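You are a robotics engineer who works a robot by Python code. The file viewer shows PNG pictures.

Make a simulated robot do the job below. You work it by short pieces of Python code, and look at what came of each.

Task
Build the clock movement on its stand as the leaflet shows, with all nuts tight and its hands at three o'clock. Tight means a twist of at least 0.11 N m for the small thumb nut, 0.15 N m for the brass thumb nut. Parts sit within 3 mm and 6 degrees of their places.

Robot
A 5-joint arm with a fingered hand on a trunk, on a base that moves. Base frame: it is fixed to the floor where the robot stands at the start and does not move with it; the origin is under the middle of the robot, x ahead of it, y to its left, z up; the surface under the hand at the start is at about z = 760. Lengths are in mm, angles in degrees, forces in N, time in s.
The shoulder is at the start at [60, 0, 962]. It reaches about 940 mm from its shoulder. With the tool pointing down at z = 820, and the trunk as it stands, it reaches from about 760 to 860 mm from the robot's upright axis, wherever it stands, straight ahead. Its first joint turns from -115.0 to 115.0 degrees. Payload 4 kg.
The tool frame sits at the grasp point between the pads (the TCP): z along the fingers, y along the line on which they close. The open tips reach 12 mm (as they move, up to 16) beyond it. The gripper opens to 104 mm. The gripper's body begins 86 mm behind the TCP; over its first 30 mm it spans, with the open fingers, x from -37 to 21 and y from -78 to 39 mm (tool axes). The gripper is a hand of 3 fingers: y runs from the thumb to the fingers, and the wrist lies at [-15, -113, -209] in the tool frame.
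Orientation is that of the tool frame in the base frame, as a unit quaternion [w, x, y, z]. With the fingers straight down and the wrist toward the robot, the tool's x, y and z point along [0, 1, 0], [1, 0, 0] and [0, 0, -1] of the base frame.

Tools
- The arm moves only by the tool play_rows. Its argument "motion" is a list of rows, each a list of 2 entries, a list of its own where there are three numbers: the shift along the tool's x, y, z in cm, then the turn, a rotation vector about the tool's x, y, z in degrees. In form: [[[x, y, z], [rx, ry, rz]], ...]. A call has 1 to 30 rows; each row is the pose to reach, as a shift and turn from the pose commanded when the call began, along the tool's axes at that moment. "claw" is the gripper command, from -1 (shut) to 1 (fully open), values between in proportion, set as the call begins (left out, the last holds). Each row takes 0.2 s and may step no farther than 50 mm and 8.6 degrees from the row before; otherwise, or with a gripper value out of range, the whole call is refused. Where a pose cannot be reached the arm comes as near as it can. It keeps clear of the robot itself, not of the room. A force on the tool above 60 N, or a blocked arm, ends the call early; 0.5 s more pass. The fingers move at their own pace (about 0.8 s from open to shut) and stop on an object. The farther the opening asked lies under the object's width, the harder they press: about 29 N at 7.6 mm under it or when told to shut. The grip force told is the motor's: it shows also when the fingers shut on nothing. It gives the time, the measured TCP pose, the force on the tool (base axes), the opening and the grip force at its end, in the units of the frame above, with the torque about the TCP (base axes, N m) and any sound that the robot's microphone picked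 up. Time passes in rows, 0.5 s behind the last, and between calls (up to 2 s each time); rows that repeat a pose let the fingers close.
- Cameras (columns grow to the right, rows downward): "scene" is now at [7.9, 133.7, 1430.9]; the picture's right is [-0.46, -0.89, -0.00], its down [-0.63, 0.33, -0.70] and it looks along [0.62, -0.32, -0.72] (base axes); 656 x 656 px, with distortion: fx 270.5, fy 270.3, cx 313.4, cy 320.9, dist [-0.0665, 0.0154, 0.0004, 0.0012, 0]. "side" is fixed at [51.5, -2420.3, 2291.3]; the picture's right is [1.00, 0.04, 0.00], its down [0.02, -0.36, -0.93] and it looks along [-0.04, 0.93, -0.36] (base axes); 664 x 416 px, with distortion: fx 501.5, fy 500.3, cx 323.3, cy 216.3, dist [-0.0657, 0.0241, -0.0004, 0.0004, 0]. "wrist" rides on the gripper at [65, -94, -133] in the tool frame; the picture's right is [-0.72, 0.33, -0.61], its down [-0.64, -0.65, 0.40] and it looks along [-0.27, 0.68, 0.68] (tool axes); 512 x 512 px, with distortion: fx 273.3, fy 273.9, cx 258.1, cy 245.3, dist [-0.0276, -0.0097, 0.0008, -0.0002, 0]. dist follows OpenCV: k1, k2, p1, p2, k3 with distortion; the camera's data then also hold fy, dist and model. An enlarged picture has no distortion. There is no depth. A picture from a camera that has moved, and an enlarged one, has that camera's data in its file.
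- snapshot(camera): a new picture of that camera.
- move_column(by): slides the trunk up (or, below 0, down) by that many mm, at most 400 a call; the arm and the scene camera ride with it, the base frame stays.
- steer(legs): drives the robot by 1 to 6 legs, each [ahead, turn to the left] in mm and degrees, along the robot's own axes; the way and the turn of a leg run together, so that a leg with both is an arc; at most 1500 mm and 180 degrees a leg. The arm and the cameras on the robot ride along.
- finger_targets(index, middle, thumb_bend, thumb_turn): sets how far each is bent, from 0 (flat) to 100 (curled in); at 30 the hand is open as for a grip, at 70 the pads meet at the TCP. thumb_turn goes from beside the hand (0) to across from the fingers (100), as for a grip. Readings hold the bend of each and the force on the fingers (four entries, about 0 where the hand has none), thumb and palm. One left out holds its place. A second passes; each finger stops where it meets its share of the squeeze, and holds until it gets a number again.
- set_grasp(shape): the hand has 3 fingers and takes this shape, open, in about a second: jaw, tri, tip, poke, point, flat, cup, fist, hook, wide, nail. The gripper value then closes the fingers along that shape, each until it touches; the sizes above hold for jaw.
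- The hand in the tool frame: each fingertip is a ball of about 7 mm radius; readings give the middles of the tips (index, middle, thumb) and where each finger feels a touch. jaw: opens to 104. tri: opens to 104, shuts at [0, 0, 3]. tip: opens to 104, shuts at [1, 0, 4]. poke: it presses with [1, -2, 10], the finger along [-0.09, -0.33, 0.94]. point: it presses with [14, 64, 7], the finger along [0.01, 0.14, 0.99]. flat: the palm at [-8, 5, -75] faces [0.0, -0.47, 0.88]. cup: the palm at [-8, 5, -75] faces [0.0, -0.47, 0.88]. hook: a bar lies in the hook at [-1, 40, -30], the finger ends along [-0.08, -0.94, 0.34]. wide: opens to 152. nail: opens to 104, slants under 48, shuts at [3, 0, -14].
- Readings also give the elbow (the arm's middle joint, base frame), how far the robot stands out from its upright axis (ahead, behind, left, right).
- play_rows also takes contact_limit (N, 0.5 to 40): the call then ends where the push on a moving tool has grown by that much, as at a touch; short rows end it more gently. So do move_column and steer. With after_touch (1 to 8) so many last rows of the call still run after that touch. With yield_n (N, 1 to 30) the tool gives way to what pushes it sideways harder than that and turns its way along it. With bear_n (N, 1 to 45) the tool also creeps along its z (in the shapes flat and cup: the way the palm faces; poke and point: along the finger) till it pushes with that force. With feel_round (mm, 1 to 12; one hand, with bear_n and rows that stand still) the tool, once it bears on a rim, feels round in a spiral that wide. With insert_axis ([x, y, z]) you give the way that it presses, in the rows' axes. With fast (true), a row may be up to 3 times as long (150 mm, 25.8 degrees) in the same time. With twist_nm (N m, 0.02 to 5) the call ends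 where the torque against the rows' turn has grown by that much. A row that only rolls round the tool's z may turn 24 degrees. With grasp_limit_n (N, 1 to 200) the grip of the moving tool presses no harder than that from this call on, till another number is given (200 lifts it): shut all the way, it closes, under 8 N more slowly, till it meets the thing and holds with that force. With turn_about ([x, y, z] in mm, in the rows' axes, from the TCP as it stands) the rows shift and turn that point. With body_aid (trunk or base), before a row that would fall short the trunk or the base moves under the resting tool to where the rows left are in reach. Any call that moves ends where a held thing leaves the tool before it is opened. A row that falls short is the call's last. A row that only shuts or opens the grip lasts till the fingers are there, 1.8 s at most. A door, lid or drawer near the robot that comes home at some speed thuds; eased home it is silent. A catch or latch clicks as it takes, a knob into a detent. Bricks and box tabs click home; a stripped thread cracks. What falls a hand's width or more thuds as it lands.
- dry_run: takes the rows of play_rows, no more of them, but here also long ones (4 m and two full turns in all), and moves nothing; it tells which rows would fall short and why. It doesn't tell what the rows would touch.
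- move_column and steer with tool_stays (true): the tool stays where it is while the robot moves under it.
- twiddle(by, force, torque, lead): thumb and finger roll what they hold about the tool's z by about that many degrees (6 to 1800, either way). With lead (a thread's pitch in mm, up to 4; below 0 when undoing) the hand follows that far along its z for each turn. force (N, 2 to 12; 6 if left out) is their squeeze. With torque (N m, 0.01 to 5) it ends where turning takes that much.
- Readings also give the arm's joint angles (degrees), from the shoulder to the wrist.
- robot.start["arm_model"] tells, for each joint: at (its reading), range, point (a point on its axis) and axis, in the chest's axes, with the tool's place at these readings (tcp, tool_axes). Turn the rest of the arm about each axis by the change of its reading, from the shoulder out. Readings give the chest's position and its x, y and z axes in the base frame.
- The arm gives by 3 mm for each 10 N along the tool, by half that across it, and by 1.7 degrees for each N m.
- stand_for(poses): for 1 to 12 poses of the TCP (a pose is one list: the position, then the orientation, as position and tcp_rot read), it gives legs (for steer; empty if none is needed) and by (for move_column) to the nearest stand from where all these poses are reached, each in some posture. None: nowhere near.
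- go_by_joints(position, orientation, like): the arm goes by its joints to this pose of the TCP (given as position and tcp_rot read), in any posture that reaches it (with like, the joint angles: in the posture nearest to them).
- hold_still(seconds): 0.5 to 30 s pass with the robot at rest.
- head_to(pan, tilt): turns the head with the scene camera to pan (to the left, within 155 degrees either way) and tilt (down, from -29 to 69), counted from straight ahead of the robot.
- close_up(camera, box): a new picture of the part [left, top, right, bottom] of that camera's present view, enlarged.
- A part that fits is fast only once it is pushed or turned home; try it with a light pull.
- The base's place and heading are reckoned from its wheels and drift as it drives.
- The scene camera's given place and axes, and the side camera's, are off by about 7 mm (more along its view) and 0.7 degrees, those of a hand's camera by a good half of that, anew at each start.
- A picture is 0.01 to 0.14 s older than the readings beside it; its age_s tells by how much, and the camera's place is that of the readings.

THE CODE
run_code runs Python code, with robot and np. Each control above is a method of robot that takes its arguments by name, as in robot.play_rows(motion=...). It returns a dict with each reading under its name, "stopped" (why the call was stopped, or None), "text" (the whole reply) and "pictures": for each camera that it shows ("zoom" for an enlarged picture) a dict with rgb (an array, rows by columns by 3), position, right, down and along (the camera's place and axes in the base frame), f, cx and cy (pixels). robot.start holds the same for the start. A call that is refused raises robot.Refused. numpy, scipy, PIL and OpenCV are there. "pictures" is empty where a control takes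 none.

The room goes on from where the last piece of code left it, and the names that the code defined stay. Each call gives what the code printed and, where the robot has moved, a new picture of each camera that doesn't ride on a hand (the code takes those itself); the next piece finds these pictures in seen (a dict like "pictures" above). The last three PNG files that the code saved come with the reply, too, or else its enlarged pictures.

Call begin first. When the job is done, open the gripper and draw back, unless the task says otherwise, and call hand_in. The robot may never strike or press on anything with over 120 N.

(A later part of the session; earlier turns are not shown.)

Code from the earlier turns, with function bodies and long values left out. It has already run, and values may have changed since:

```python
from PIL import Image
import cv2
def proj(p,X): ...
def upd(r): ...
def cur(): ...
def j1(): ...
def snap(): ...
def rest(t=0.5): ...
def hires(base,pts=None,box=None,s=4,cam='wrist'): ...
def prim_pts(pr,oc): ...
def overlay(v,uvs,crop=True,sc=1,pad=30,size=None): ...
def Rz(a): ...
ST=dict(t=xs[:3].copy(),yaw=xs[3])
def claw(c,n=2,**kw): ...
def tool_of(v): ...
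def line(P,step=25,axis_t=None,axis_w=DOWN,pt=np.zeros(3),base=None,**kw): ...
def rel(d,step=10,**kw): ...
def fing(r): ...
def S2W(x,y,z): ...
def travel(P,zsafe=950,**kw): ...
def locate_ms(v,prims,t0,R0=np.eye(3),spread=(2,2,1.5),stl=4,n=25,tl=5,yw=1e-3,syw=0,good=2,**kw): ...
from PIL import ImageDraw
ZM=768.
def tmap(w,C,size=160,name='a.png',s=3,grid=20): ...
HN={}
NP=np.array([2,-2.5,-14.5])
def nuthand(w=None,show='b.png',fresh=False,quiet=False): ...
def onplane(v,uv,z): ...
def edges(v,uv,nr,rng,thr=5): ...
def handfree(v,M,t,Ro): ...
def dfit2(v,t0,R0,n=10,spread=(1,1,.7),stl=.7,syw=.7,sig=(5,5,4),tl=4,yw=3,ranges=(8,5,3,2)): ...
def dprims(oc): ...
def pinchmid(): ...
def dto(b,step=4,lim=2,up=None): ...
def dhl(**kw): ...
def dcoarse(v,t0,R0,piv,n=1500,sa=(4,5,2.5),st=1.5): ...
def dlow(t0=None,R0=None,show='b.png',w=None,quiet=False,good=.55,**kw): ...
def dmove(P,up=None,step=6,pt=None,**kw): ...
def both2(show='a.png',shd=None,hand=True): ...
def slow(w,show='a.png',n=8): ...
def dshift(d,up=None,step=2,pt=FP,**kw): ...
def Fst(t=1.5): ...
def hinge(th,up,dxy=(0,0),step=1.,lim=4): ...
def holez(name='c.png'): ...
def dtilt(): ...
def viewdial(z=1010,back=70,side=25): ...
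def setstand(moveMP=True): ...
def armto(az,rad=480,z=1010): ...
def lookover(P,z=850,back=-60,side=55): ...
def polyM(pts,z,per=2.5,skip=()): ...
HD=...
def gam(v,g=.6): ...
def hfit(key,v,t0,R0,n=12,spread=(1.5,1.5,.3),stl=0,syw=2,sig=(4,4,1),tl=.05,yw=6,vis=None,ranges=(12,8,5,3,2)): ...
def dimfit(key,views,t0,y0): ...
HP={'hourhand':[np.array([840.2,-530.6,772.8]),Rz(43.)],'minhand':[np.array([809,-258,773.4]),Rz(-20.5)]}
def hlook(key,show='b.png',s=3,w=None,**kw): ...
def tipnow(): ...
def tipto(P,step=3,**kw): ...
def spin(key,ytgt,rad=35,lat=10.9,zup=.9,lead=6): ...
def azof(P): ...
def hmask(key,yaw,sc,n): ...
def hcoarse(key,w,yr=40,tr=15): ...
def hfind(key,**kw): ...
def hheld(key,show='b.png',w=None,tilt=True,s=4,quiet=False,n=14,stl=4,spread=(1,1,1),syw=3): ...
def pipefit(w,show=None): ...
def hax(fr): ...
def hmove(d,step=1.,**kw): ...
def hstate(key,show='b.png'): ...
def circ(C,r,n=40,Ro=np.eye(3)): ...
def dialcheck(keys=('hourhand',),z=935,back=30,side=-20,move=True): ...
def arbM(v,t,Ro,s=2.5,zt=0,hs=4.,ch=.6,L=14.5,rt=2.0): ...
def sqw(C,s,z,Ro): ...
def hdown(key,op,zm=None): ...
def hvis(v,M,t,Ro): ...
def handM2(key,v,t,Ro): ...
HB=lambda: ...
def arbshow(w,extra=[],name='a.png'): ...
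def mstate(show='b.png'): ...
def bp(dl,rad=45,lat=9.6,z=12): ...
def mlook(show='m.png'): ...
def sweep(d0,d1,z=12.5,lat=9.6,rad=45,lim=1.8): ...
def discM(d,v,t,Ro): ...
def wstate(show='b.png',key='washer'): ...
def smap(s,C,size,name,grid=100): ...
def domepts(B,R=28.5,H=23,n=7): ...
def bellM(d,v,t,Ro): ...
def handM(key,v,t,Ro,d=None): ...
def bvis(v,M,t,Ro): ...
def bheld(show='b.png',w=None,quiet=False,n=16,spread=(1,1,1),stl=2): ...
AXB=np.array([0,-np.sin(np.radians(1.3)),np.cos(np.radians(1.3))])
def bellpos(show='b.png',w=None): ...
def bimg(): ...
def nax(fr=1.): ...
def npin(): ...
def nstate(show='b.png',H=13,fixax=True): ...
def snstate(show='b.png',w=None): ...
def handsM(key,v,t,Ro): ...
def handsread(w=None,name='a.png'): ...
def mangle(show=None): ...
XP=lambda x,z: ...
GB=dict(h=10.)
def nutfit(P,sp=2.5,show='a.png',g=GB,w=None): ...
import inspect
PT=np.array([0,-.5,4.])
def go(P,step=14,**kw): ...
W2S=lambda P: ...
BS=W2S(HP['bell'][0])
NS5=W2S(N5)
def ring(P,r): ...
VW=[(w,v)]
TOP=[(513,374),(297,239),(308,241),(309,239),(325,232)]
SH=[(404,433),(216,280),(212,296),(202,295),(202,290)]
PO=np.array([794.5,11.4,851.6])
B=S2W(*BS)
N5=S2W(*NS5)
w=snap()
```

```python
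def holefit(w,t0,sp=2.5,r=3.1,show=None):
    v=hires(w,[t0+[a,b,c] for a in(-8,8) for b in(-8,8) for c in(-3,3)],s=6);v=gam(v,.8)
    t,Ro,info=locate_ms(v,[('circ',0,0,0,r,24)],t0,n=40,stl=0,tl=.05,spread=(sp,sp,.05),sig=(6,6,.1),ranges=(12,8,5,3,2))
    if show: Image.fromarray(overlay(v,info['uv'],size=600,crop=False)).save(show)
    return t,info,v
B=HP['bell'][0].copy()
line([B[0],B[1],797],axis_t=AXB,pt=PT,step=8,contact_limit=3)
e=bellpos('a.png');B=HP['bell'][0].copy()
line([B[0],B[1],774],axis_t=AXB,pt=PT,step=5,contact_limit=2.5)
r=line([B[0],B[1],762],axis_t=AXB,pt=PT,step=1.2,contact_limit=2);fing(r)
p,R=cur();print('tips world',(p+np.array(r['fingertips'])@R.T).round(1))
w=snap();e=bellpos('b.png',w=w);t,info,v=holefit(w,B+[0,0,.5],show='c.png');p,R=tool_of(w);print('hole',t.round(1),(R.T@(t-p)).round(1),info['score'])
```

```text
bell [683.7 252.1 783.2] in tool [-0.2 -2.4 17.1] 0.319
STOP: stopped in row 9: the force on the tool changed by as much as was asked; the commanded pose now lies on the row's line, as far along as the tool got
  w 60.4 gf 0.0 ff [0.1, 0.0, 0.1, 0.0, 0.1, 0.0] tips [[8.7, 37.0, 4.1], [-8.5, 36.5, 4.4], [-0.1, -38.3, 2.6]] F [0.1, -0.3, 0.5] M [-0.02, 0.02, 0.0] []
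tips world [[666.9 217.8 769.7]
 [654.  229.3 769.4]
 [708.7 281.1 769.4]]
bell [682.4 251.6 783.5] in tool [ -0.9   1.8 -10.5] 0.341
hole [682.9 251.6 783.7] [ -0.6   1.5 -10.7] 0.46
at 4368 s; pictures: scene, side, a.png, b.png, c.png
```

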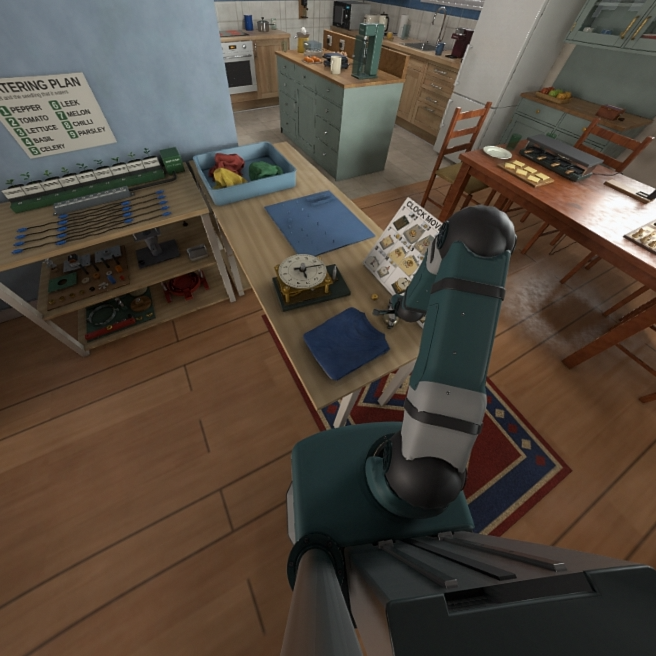

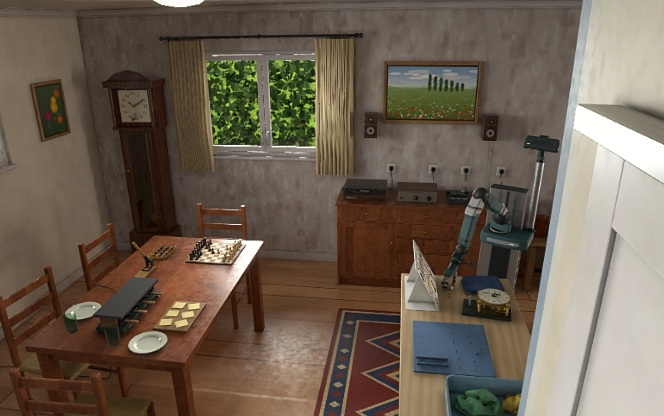

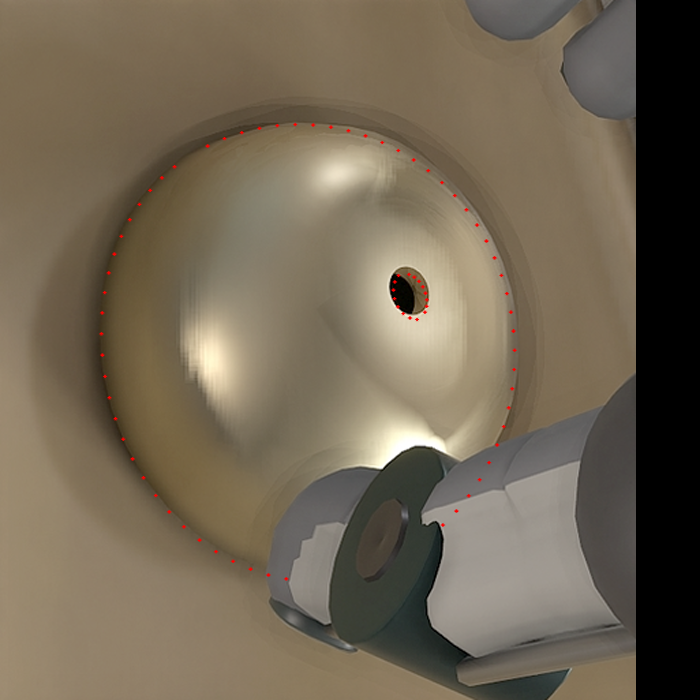

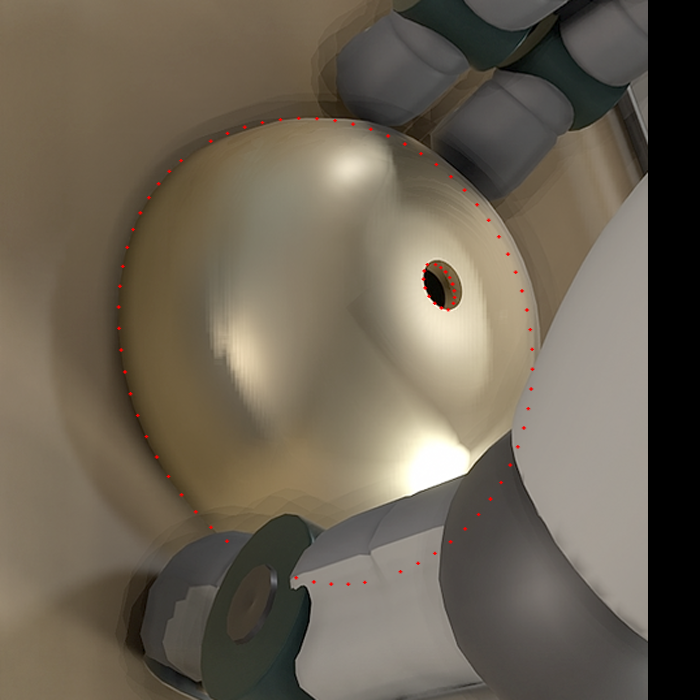

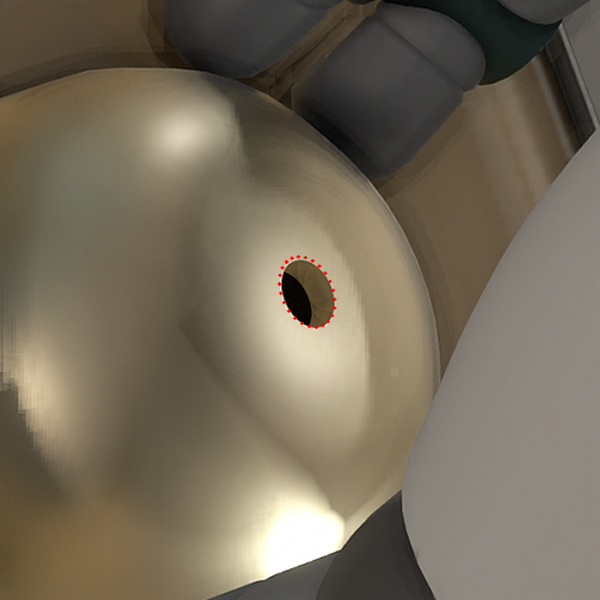

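```python
r=claw(-1,6,grasp_limit_n=5,bear_n=2.5);fing(r)
p,R=cur();print('tips world',(p+np.array(r['fingertips'])@R.T).round(1))
w=snap();t,info,v=holefit(w,B+[0,0,1],r=2.95,show='a.png');p,R=tool_of(w);print('hole',t.round(1),(R.T@(t-p)).round(1),info['score'])
if r['grip_width']>43.5:
    r=claw(-1,3,grasp_limit_n=17);fing(r)
    r=rel([0,0,7],step=2.5);fing(r)
    for k in range(2):
        r=rest(1.);print(r['clock'],r['mean force']);fing(r)
    w=snap();p,R=tool_of(w);t,info,v=holefit(w,p+R@[0,-1,-9.5],r=2.95,show='b.png');print('hole',t.round(1),(R.T@(t-p)).round(1),info['score'])
    v=gam(hires(w,[p+[a_,b,c] for a_ in(-40,40) for b in(-40,40) for c in(-16,14)],s=3),.7);Image.fromarray(v['rgb']).save('c.png')
```

```text
w 46.7 gf 4.9 ff [2.0, 1.8, 0.0, 0.1, 4.8, 0.1] tips [[8.8, 28.8, 4.9], [-7.7, 30.5, 4.1], [0.5, -32.2, 3.6]] F [0.9, -0.4, 3.2] M [0.02, -0.04, 0.01] [('touch', [[6.7, 24.2, 6.5], [-6.2, 24.7, 4.3], [0.2, -28.0, 6.2]])]
tips world [[671.7 224.3 768.8]
 [658.  233.7 769.6]
 [704.7 276.3 768.6]]
hole [684.  252.9 784.2] [ -0.2  -0.6 -11.3] 0.99
  w 43.4 gf 17.6 ff [6.7, 7.9, 0.0, 0.1, 16.1, 0.0] tips [[8.9, 28.4, 4.2], [-8.5, 29.2, 3.3], [1.0, -31.0, 3.0]] F [1.1, 0.1, 2.5] M [0.02, 0.0, -0.04] [('touch', [[8.5, 22.0, 4.5], [-6.8, 26.6, 7.3], [0.0, -26.8, 4.9]])]
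  w 40.3 gf 17.0 ff [5.5, 7.4, 0.0, 0.1, 12.5, 0.1] tips [[9.0, 25.4, 4.2], [-8.5, 29.2, 3.3], [0.0, -28.0, 3.1]] F [0.6, 0.0, -0.6] M [-0.01, 0.02, 0.03] [('touch', [[8.1, 22.5, 4.6], [-6.7, 24.3, 5.6], [-1.5, -23.3, 4.3]])]
4373.0 [-0.05, 0.12, -0.95]
  w 40.2 gf 17.5 ff [5.6, 7.6, 0.0, 0.0, 12.3, 0.1] tips [[9.0, 25.4, 4.2], [-8.5, 29.2, 3.3], [0.0, -28.0, 3.1]] F [0.0, 0.6, -1.1] M [-0.03, -0.01, 0.06] [('touch', [[7.9, 20.9, 4.9], [-7.0, 24.8, 5.6], [-0.9, -22.7, 4.7]])]
4374.0 [-0.17, 0.07, -0.6]
  w 40.2 gf 17.0 ff [5.4, 7.5, 0.0, 0.0, 12.3, 0.0] tips [[9.0, 25.4, 4.2], [-8.5, 29.2, 3.3], [0.0, -28.0, 3.1]] F [-0.5, -0.1, -0.7] M [0.02, 0.02, -0.02] [('touch', [[7.5, 20.6, 5.6], [-7.6, 25.2, 5.6], [-0.8, -23.0, 4.0]])]
hole [685.1 254.8 788.1] [-1.5 -2.6 -9.5] 0.71
at 4374 s; pictures: scene, side, a.png, b.png, c.png
```

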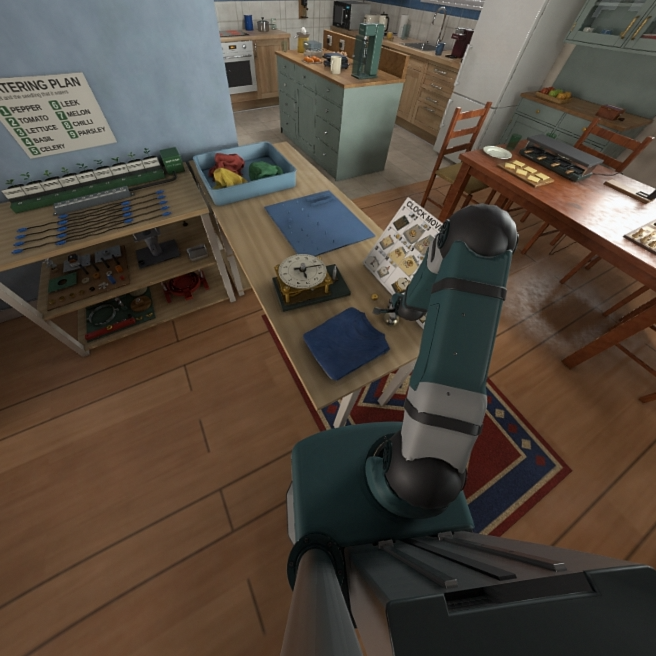

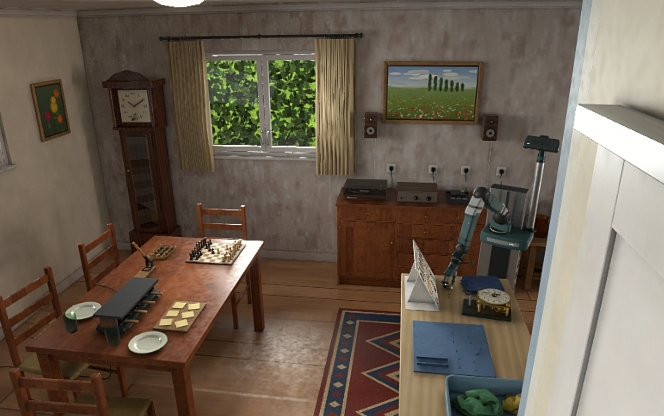

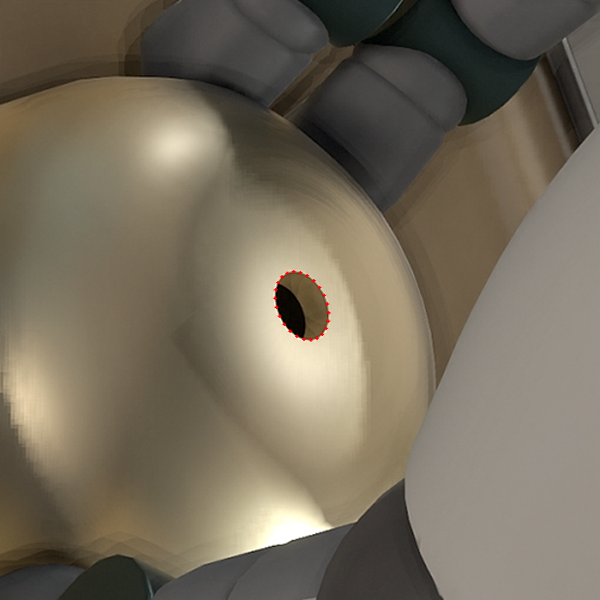

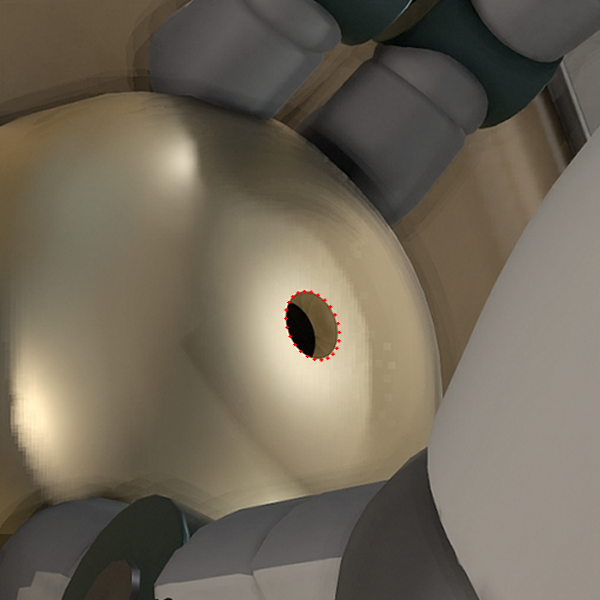

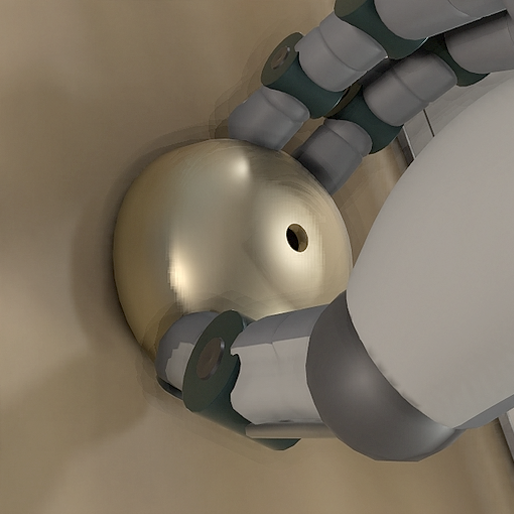

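```python
def shake(n=3,step=8,amp=24):
    p0,R=cur();P=p0+R@PT;out=[]
    for k in range(n):
        for s_ in (1,0):
            r=line(P+[0,s_*amp,0],axis_t=AXB,pt=PT,step=step);out.append(r['grip_width'])
            if r['stopped'] or r['grip_width']<36.5: print(out);return r
    print(out,r['fingertips'],r['finger forces']);return r
r=shake()
r=rest(1.);print(r['mean force'])
w=snap();p,R=tool_of(w);t,info,v=holefit(w,p+R@[-1.5,-2,-9],r=2.95);print('hole',t.round(1),(R.T@(t-p)).round(1),info['score'])
v=gam(hires(w,[p+[a_,b,c] for a_ in(-40,40) for b in(-40,40) for c in(-16,14)],s=3),.7);Image.fromarray(v['rgb']).save('c.png')
```

```text
[37.8, 36.1]
[-0.96, 2.59, 9.66]
hole [682.5 251.8 791.4] [-1.7  1.5 -8.9] 0.19
at 4377 s; pictures: scene, side, c.png
```

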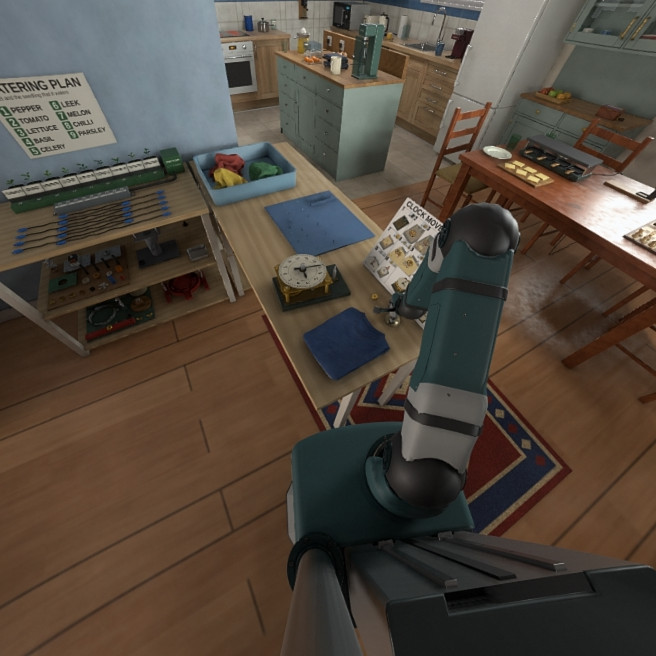

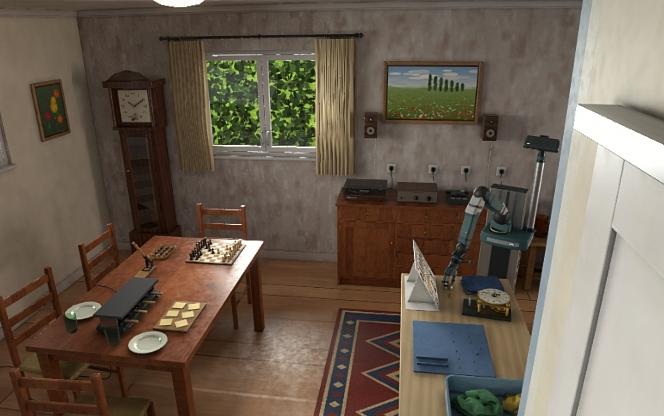

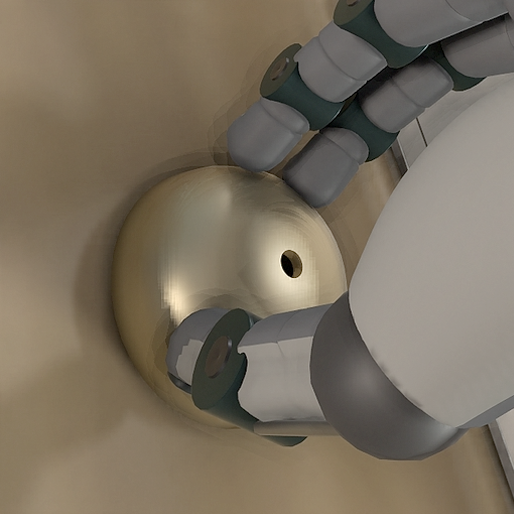

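```python
r=claw(-1,2,grasp_limit_n=3);r=claw(60/52-1,4);fing(r)
r=rel([0,0,70],step=10,contact_limit=4)
line([720,190,900],step=20,axis_t=AXB)
w=snap();WM1=w;tmap(w,[720,170,760.5],size=300,name='a.png',s=2)
line([760,130,930],step=20,axis_t=AXB)
w=snap();WM2=w
def smap2(w,C,size,name,s=3,grid=10):
    sc=900/size;vv=hires(w,[S2W(C[0]+a,C[1]+b,C[2]) for a in(-size/2,size/2) for b in(-size/2,size/2)],s=s)
    g=(np.arange(900)-449.5)/sc;X,Y=np.meshgrid(C[0]+g,C[1]-g);P=ST['t']+np.c_[X.ravel(),Y.ravel(),np.full(X.size,C[2])]@Rz(ST['yaw']).T
    uv=proj(vv,P).reshape(900,900,2).astype(np.float32);im=Image.fromarray(cv2.remap(gam(vv,.7)['rgb'],uv[...,0],uv[...,1],cv2.INTER_CUBIC));d=ImageDraw.Draw(im)
    for x in range(int(C[0]-size/2)//grid*grid,int(C[0]+size/2)+1,grid):
        xx=(x-C[0])*sc+449.5;d.line([(xx,0),(xx,900)],fill=(255,80,80));d.text((xx+2,2),str(x),fill='yellow')
    for y in range(int(C[1]-size/2)//grid*grid,int(C[1]+size/2)+1,grid):
        yy=-(y-C[1])*sc+449.5;d.line([(0,yy),(900,yy)],fill=(255,80,80));d.text((2,yy-11),str(y),fill='yellow')
    im.save(name)
smap2(w,[50,130,0],160,'b.png',grid=20)
Image.fromarray(w['rgb']).resize((900,900)).save('c.png')
```

```text
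w 59.6 gf 0.1 ff [0.1, 0.0, 0.0, 0.0, 0.0, 0.0] tips [[8.0, 36.8, 4.4], [-8.5, 36.7, 3.7], [0.1, -37.7, 2.9]] F [-0.1, 1.0, -0.4] M [0.01, -0.01, -0.02] []
at 4386 s; pictures: scene, side, a.png, b.png, c.png
```

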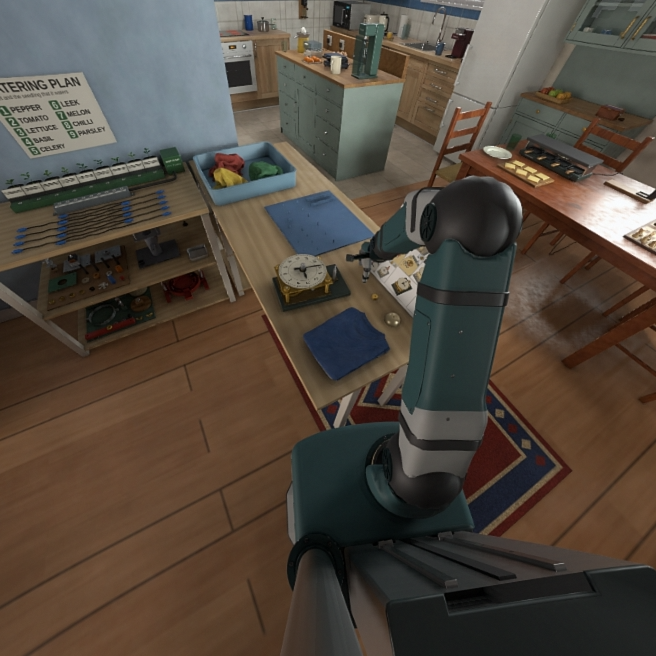

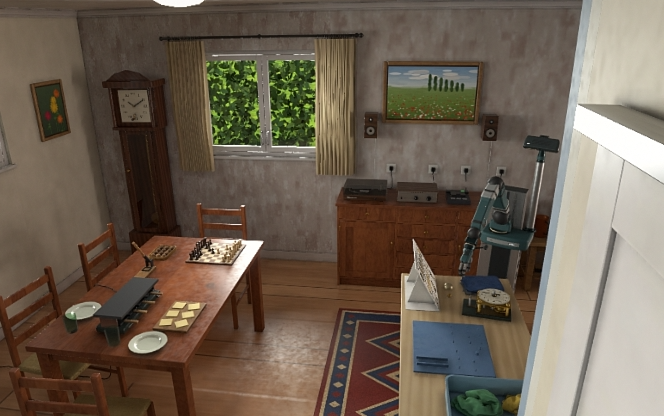

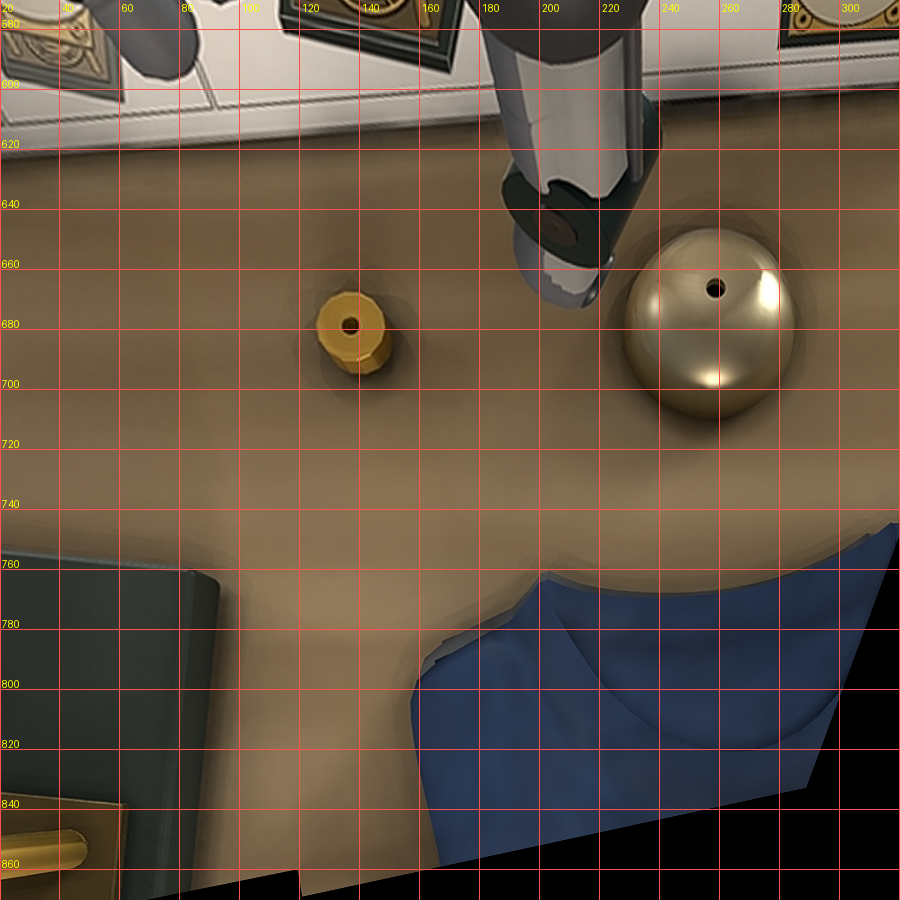

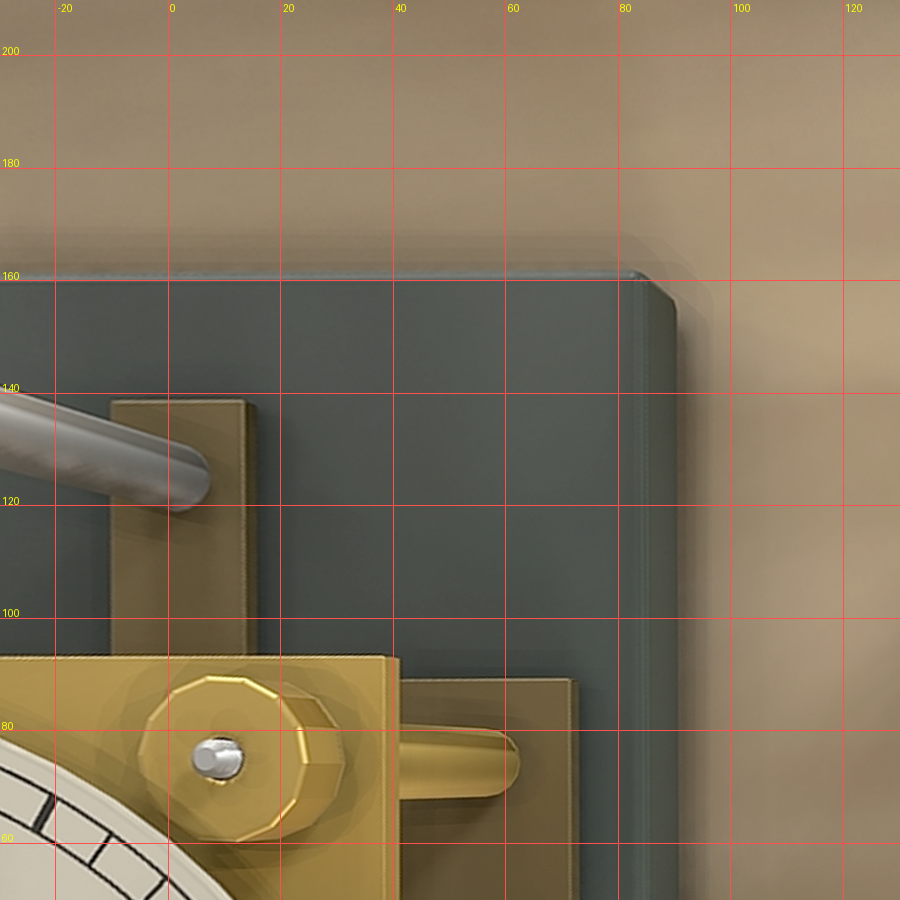

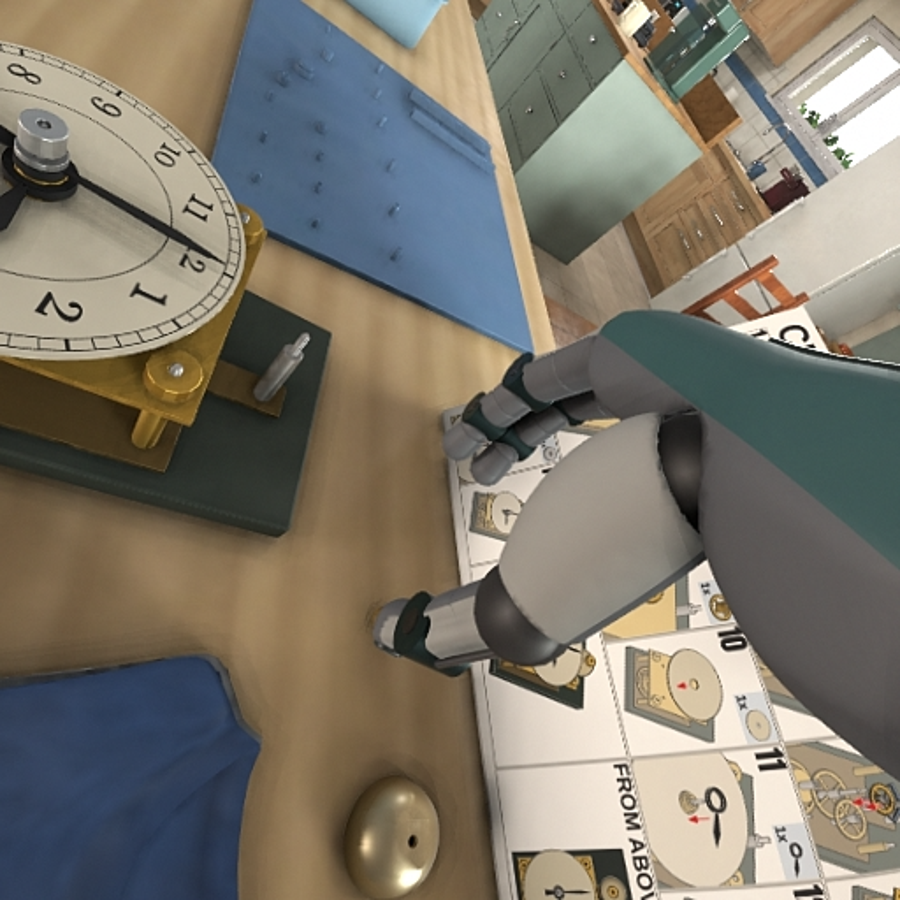

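```python
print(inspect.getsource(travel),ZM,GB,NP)
r=upd(robot.set_grasp(shape='nail'));r=claw(34/52-1,3,grasp_limit_n=200);fing(r)
N5=np.array([684.5,140.5,772.5])
line(N5+[0,0,60],pt=NP,step=15);line(N5+[0,0,24],pt=NP,step=10,contact_limit=3)
t,e,sc=nutfit(N5)
Image.fromarray(snap()['rgb']).resize((800,800)).save('b.png')
```

```text
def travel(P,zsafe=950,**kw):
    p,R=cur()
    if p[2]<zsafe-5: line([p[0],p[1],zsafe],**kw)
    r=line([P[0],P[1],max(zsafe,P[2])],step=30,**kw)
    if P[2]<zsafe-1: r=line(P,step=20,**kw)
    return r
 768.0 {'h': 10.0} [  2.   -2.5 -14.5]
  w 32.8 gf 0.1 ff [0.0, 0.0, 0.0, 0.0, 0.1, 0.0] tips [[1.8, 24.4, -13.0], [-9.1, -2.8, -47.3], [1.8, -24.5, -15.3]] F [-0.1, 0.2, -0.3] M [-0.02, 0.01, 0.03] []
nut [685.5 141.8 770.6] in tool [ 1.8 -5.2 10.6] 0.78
at 4394 s; pictures: scene, side, a.png, b.png
```

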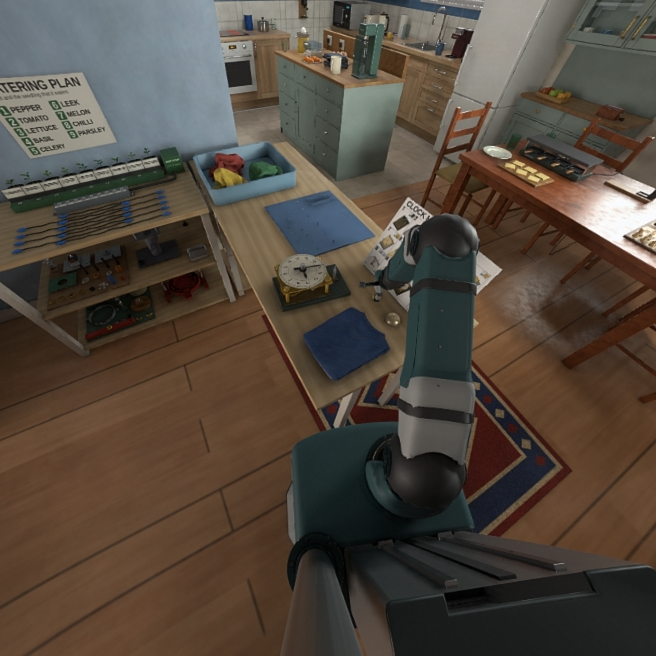

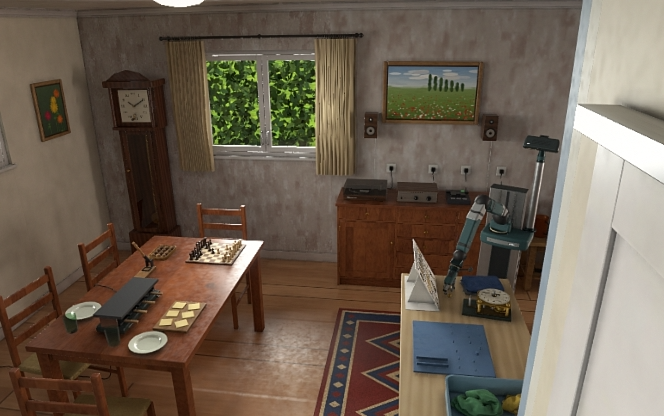

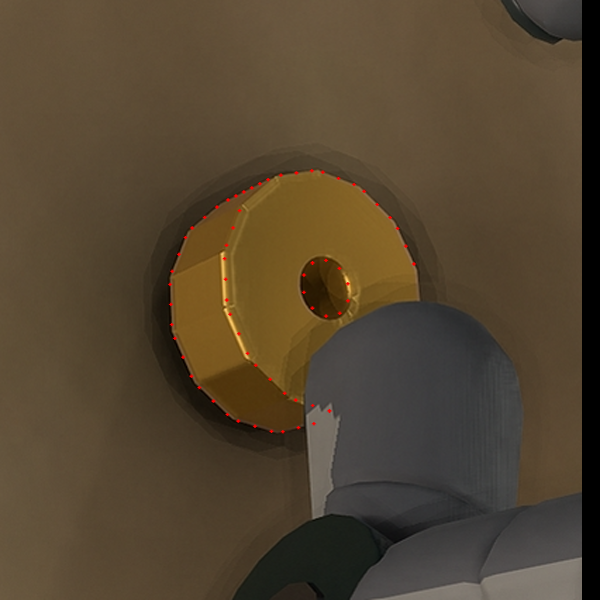

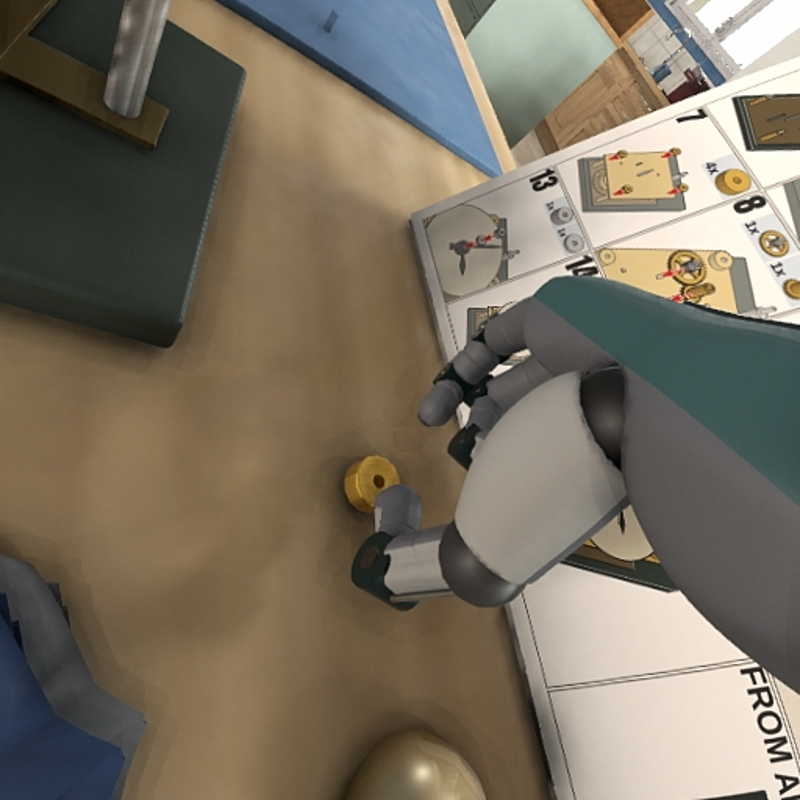

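```python
def picknut(t,F=9,zs=758.5):
    line(t+[0,0,8],pt=NP,step=6,contact_limit=3)
    t,e,sc=nutfit(t,1,'a.png');p,R=cur();e=t-(p+R@NP);print('  offset',e.round(1),sc)
    P=p+R@NP+[e[0],e[1],0];line([P[0],P[1],t[2]+2],pt=NP,step=3,contact_limit=3)
    r=line([P[0],P[1],zs+3],pt=NP,step=1.2,contact_limit=2);p,R=cur();print('  touch at NP z %.1f'%(p+R@NP)[2],r.get('touch'))
    rel([0,0,.6]);r=claw(-1,5,grasp_limit_n=6);r=claw(-1,3,grasp_limit_n=F);fing(r)
    r=rel([0,0,12],step=4);fing(r);HN['g']=GB;nuthand(fresh=True)
picknut(t)
```

```text
nut [684.5 141.6 770.1] in tool [ 1.3 -2.9 -6.3] 0.75
  offset [-0.6  1.1 -8.6] 0.75
STOP: stopped in row 6: the force on the tool changed by as much as was asked; the commanded pose now lies on the row's line, as far along as the tool got
  touch at NP z 769.3 [[5.4, 20.4, -5.9], None, None]
  w 13.1 gf 9.1 ff [11.1, 0.1, 0.0, 0.0, 10.9, 0.1] tips [[2.9, 11.4, -13.3], [-8.8, -1.9, -58.5], [2.3, -18.1, -14.7]] F [0.3, 0.3, -0.2] M [0.0, 0.02, 0.02] [('touch', [[3.1, 7.9, -13.6], None, [4.4, -12.8, -15.4]])]
  w 13.0 gf 8.7 ff [11.0, 0.0, 0.1, 0.1, 10.4, 0.0] tips [[2.9, 11.4, -13.3], [-8.8, -1.9, -58.5], [2.3, -18.1, -14.7]] F [-0.3, -0.1, -0.3] M [0.03, 0.03, -0.01] [('touch', [[3.7, 8.1, -12.9], None, [3.9, -12.5, -14.1]])]
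nut in tool [  4.   -2.2 -16. ] tilt [1.8 0.1] 0.7 0.06
nut in tool [  4.   -2.1 -15.9] tilt [1.8 0.1] world tilt [ 1.3 -1.2] 0.69 0.09 tips [  2.9  11.4 -13.3] [  2.3 -18.1 -14.7]
at 4402 s; pictures: scene, side, a.png, b.png
```

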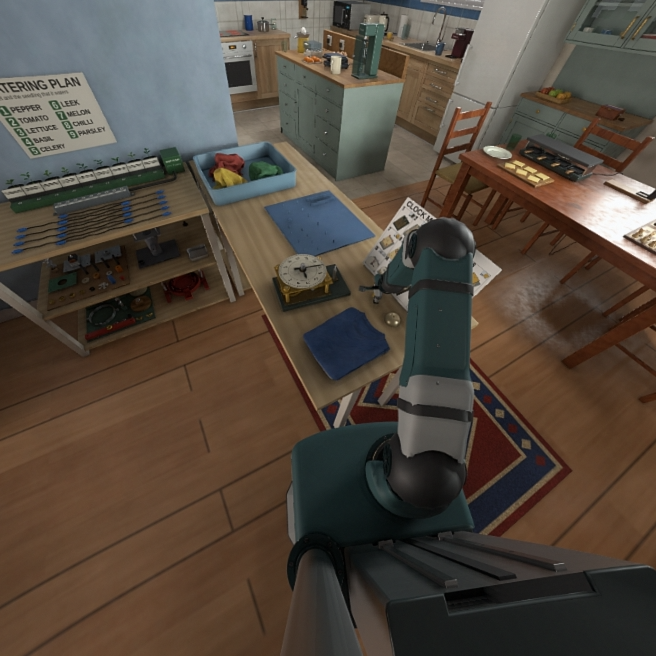

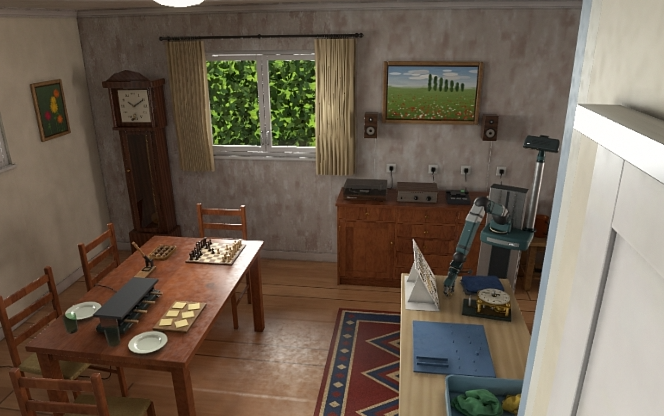

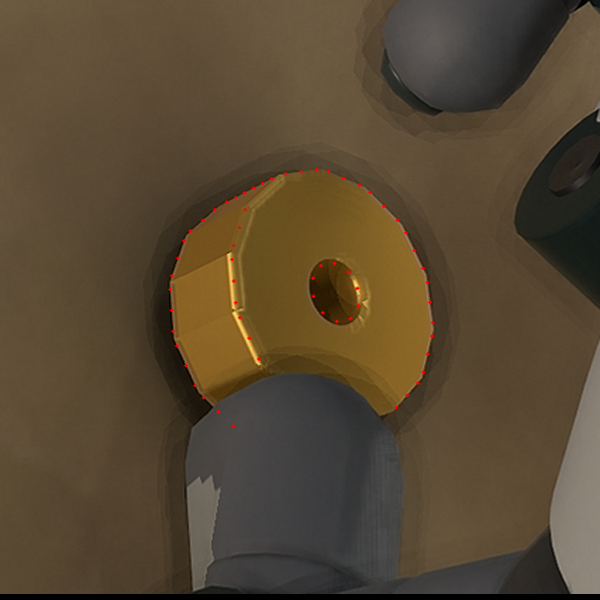

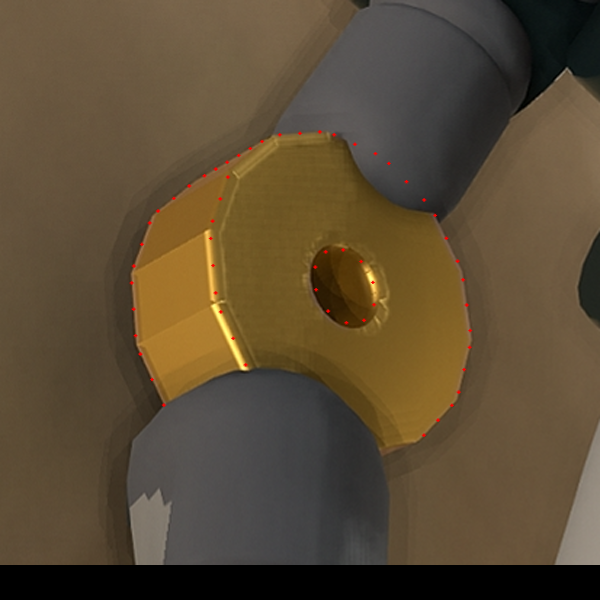

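```python
tt=HN['tt'].copy()
r=line([680,48,783],pt=tt,step=12,contact_limit=4)
r=line([680,48,765],pt=tt,step=1.3,contact_limit=2);fing(r);p,R=cur();print((p+R@tt).round(1))
claw(-1,2,grasp_limit_n=3);r=claw(32/52-1,4);fing(r)
rel([0,0,22],step=5,contact_limit=4)
N5,e,sc=nutfit(np.array([680,48,770.5]))
rel([0,0,50],step=12)
r=upd(robot.set_grasp(shape='tri'));claw(60/52-1,3,grasp_limit_n=200)
B=np.array([681,257,783.3]);HP['bell']=[B.copy(),np.eye(3)]
line([B[0],B[1],850],step=20,axis_t=AXB);line([B[0],B[1],815],step=10,axis_t=AXB,contact_limit=3)
w=snap()
for k in range(2): e=bellpos('b.png',w=w)
```

```text
STOP: stopped in row 13: the force on the tool changed by as much as was asked; the commanded pose now lies on the row's line, as far along as the tool got
  w 14.0 gf 9.0 ff [10.7, 0.0, 0.0, 0.0, 10.4, 0.1] tips [[2.9, 11.4, -13.3], [-8.8, -1.9, -58.5], [2.2, -17.3, -16.5]] F [0.1, 0.8, 0.7] M [-0.01, 0.0, 0.0] [('touch', [[4.0, 7.8, -12.8], None, [4.0, -12.9, -15.1]])]
[682.2  50.1 770.2]
  w 32.5 gf 0.1 ff [0.0, 0.1, 0.1, 0.0, 0.0, 0.0] tips [[1.5, 23.7, -13.7], [-9.2, -3.7, -48.5], [2.6, -24.6, -14.3]] F [-0.3, -0.1, -0.3] M [-0.02, -0.01, 0.05] []
nut [681.4  50.8 771.1] in tool [ 3.7 -4.1  4.2] 0.82
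bell [680.9 257.3 783.1] in tool [-2.2 -2.9 32. ] 0.348
bell [680.9 257.3 783. ] in tool [-2.3 -2.9 32. ] 0.364
at 4421 s; pictures: scene, side, a.png, b.png
```

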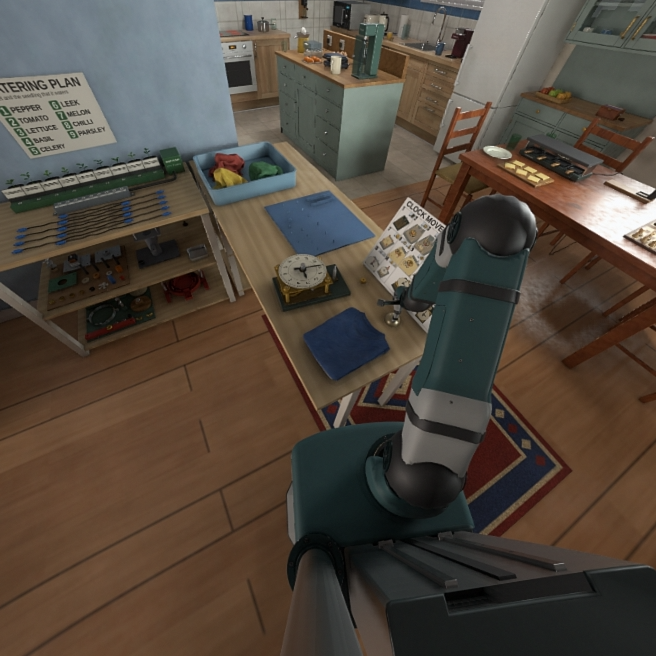

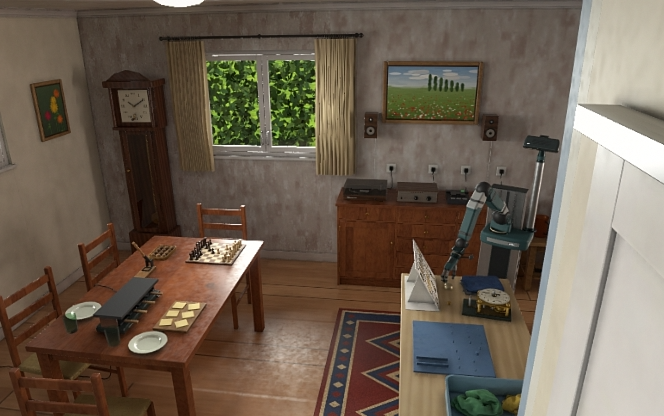

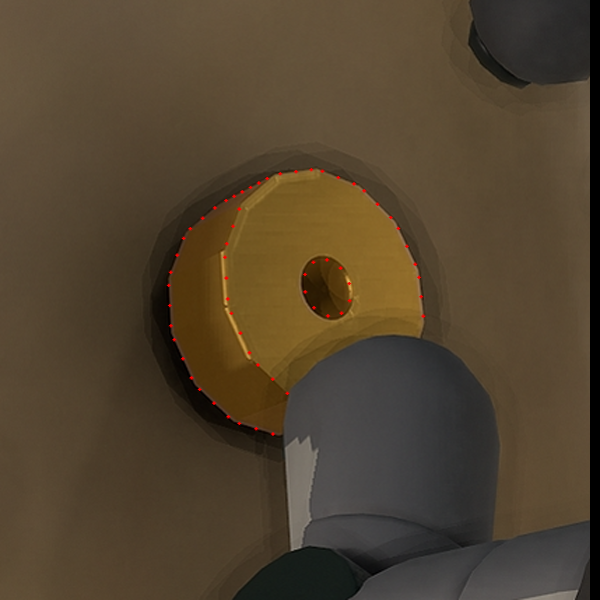

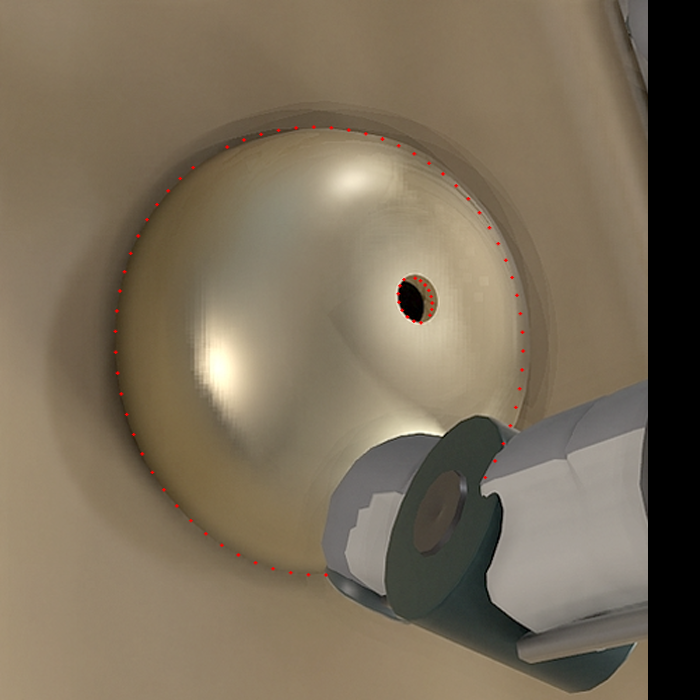

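```python
def bgrip(F=12,bear=4,dx=1.,zt=769.3,ax=AXB,lift=8):
    B=HP['bell'][0].copy();pt=np.array([dx,-.7,4.])
    line([B[0],B[1],zt+10],axis_t=ax,pt=pt,step=6,contact_limit=2.5)
    e=bellpos('a.png');B=HP['bell'][0].copy()
    r=line([B[0],B[1],zt-6],axis_t=ax,pt=pt,step=1.2,contact_limit=2)
    p,R=cur();print('tips world',(p+np.array(r['fingertips'])@R.T).round(1).tolist())
    r=claw(-1,7,grasp_limit_n=5,bear_n=bear);fing(r)
    w=snap();t,info,v=holefit(w,B+[0,0,1],r=2.95);p,R=tool_of(w);print('hole',t.round(1),(R.T@(t-p)).round(1),info['score'])
    if r['grip_width']<43.5: return False
    r=claw(-1,3,grasp_limit_n=F);fing(r)
    r=rel([0,0,lift],step=1.5);fing(r)
    r=rest(1.);print(r['mean force'],r['grip_width'])
    return r['mean force'][2]<-.3
ok=bgrip()
if ok:
    r=shake(n=2)
w=snap();p,R=tool_of(w);t,info,v=holefit(w,p+R@[0,-1,-9],r=2.95);print('hole',t.round(1),(R.T@(t-p)).round(1),info['score'])
v=gam(hires(w,[p+[a_,b,c] for a_ in(-40,40) for b in(-40,40) for c in(-16,14)],s=3),.7);Image.fromarray(v['rgb']).save('c.png')
```

```text
bell [678.7 257.6 783.1] in tool [ 0.3  1.  -0.8] 0.291
STOP: stopped in row 11: the force on the tool changed by as much as was asked; the commanded pose now lies on the row's line, as far along as the tool got
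tips world [[660.9, 223.8, 769.8], [647.5, 235.2, 769.6], [703.0, 286.8, 769.3]]
  w 44.8 gf 5.1 ff [2.7, 2.4, 0.0, 0.1, 5.6, 0.0] tips [[8.9, 28.9, 4.3], [-9.7, 28.2, 4.1], [0.4, -33.2, 2.4]] F [1.8, 0.0, 3.1] M [0.03, 0.01, 0.01] [('touch', [[6.2, 24.2, 5.4], [-9.1, 23.2, 6.1], [0.1, -29.0, 6.7]])]
hole [681.8 257.9 784.1] [  2.3  -2.2 -12. ] 0.97
  w 43.1 gf 11.8 ff [4.9, 5.8, 0.0, 0.0, 13.5, 0.0] tips [[9.0, 28.9, 4.5], [-9.7, 28.2, 4.1], [-0.1, -32.3, 3.2]] F [0.3, 0.8, 5.7] M [0.14, -0.05, -0.04] [('touch', [[6.5, 23.8, 4.9], [-8.1, 22.9, 4.7], [-0.4, -27.7, 5.4]])]
  w 42.1 gf 11.8 ff [5.0, 5.6, 0.1, 0.0, 10.2, 0.0] tips [[9.0, 28.9, 4.5], [-9.7, 28.2, 4.1], [-0.1, -30.6, 2.7]] F [0.2, -0.1, -1.5] M [0.03, -0.01, -0.01] [('touch', [[6.6, 24.0, 4.6], [-6.9, 23.5, 4.9], [-1.5, -25.8, 5.3]])]
[0.11, -0.07, -1.13] 42.1
[41.8, 41.8, 41.7, 41.4] [[8.8, 26.9, 4.1], [-9.1, 28.3, 4.0], [0.2, -30.1, 3.3]] [4.1, 5.3, 0.0, 0.0, 8.8, 0.0]
hole [682.  261.1 787.7] [ 1.3 -1.5 -9. ] 0.97
at 4436 s; pictures: scene, side, a.png, c.png
```

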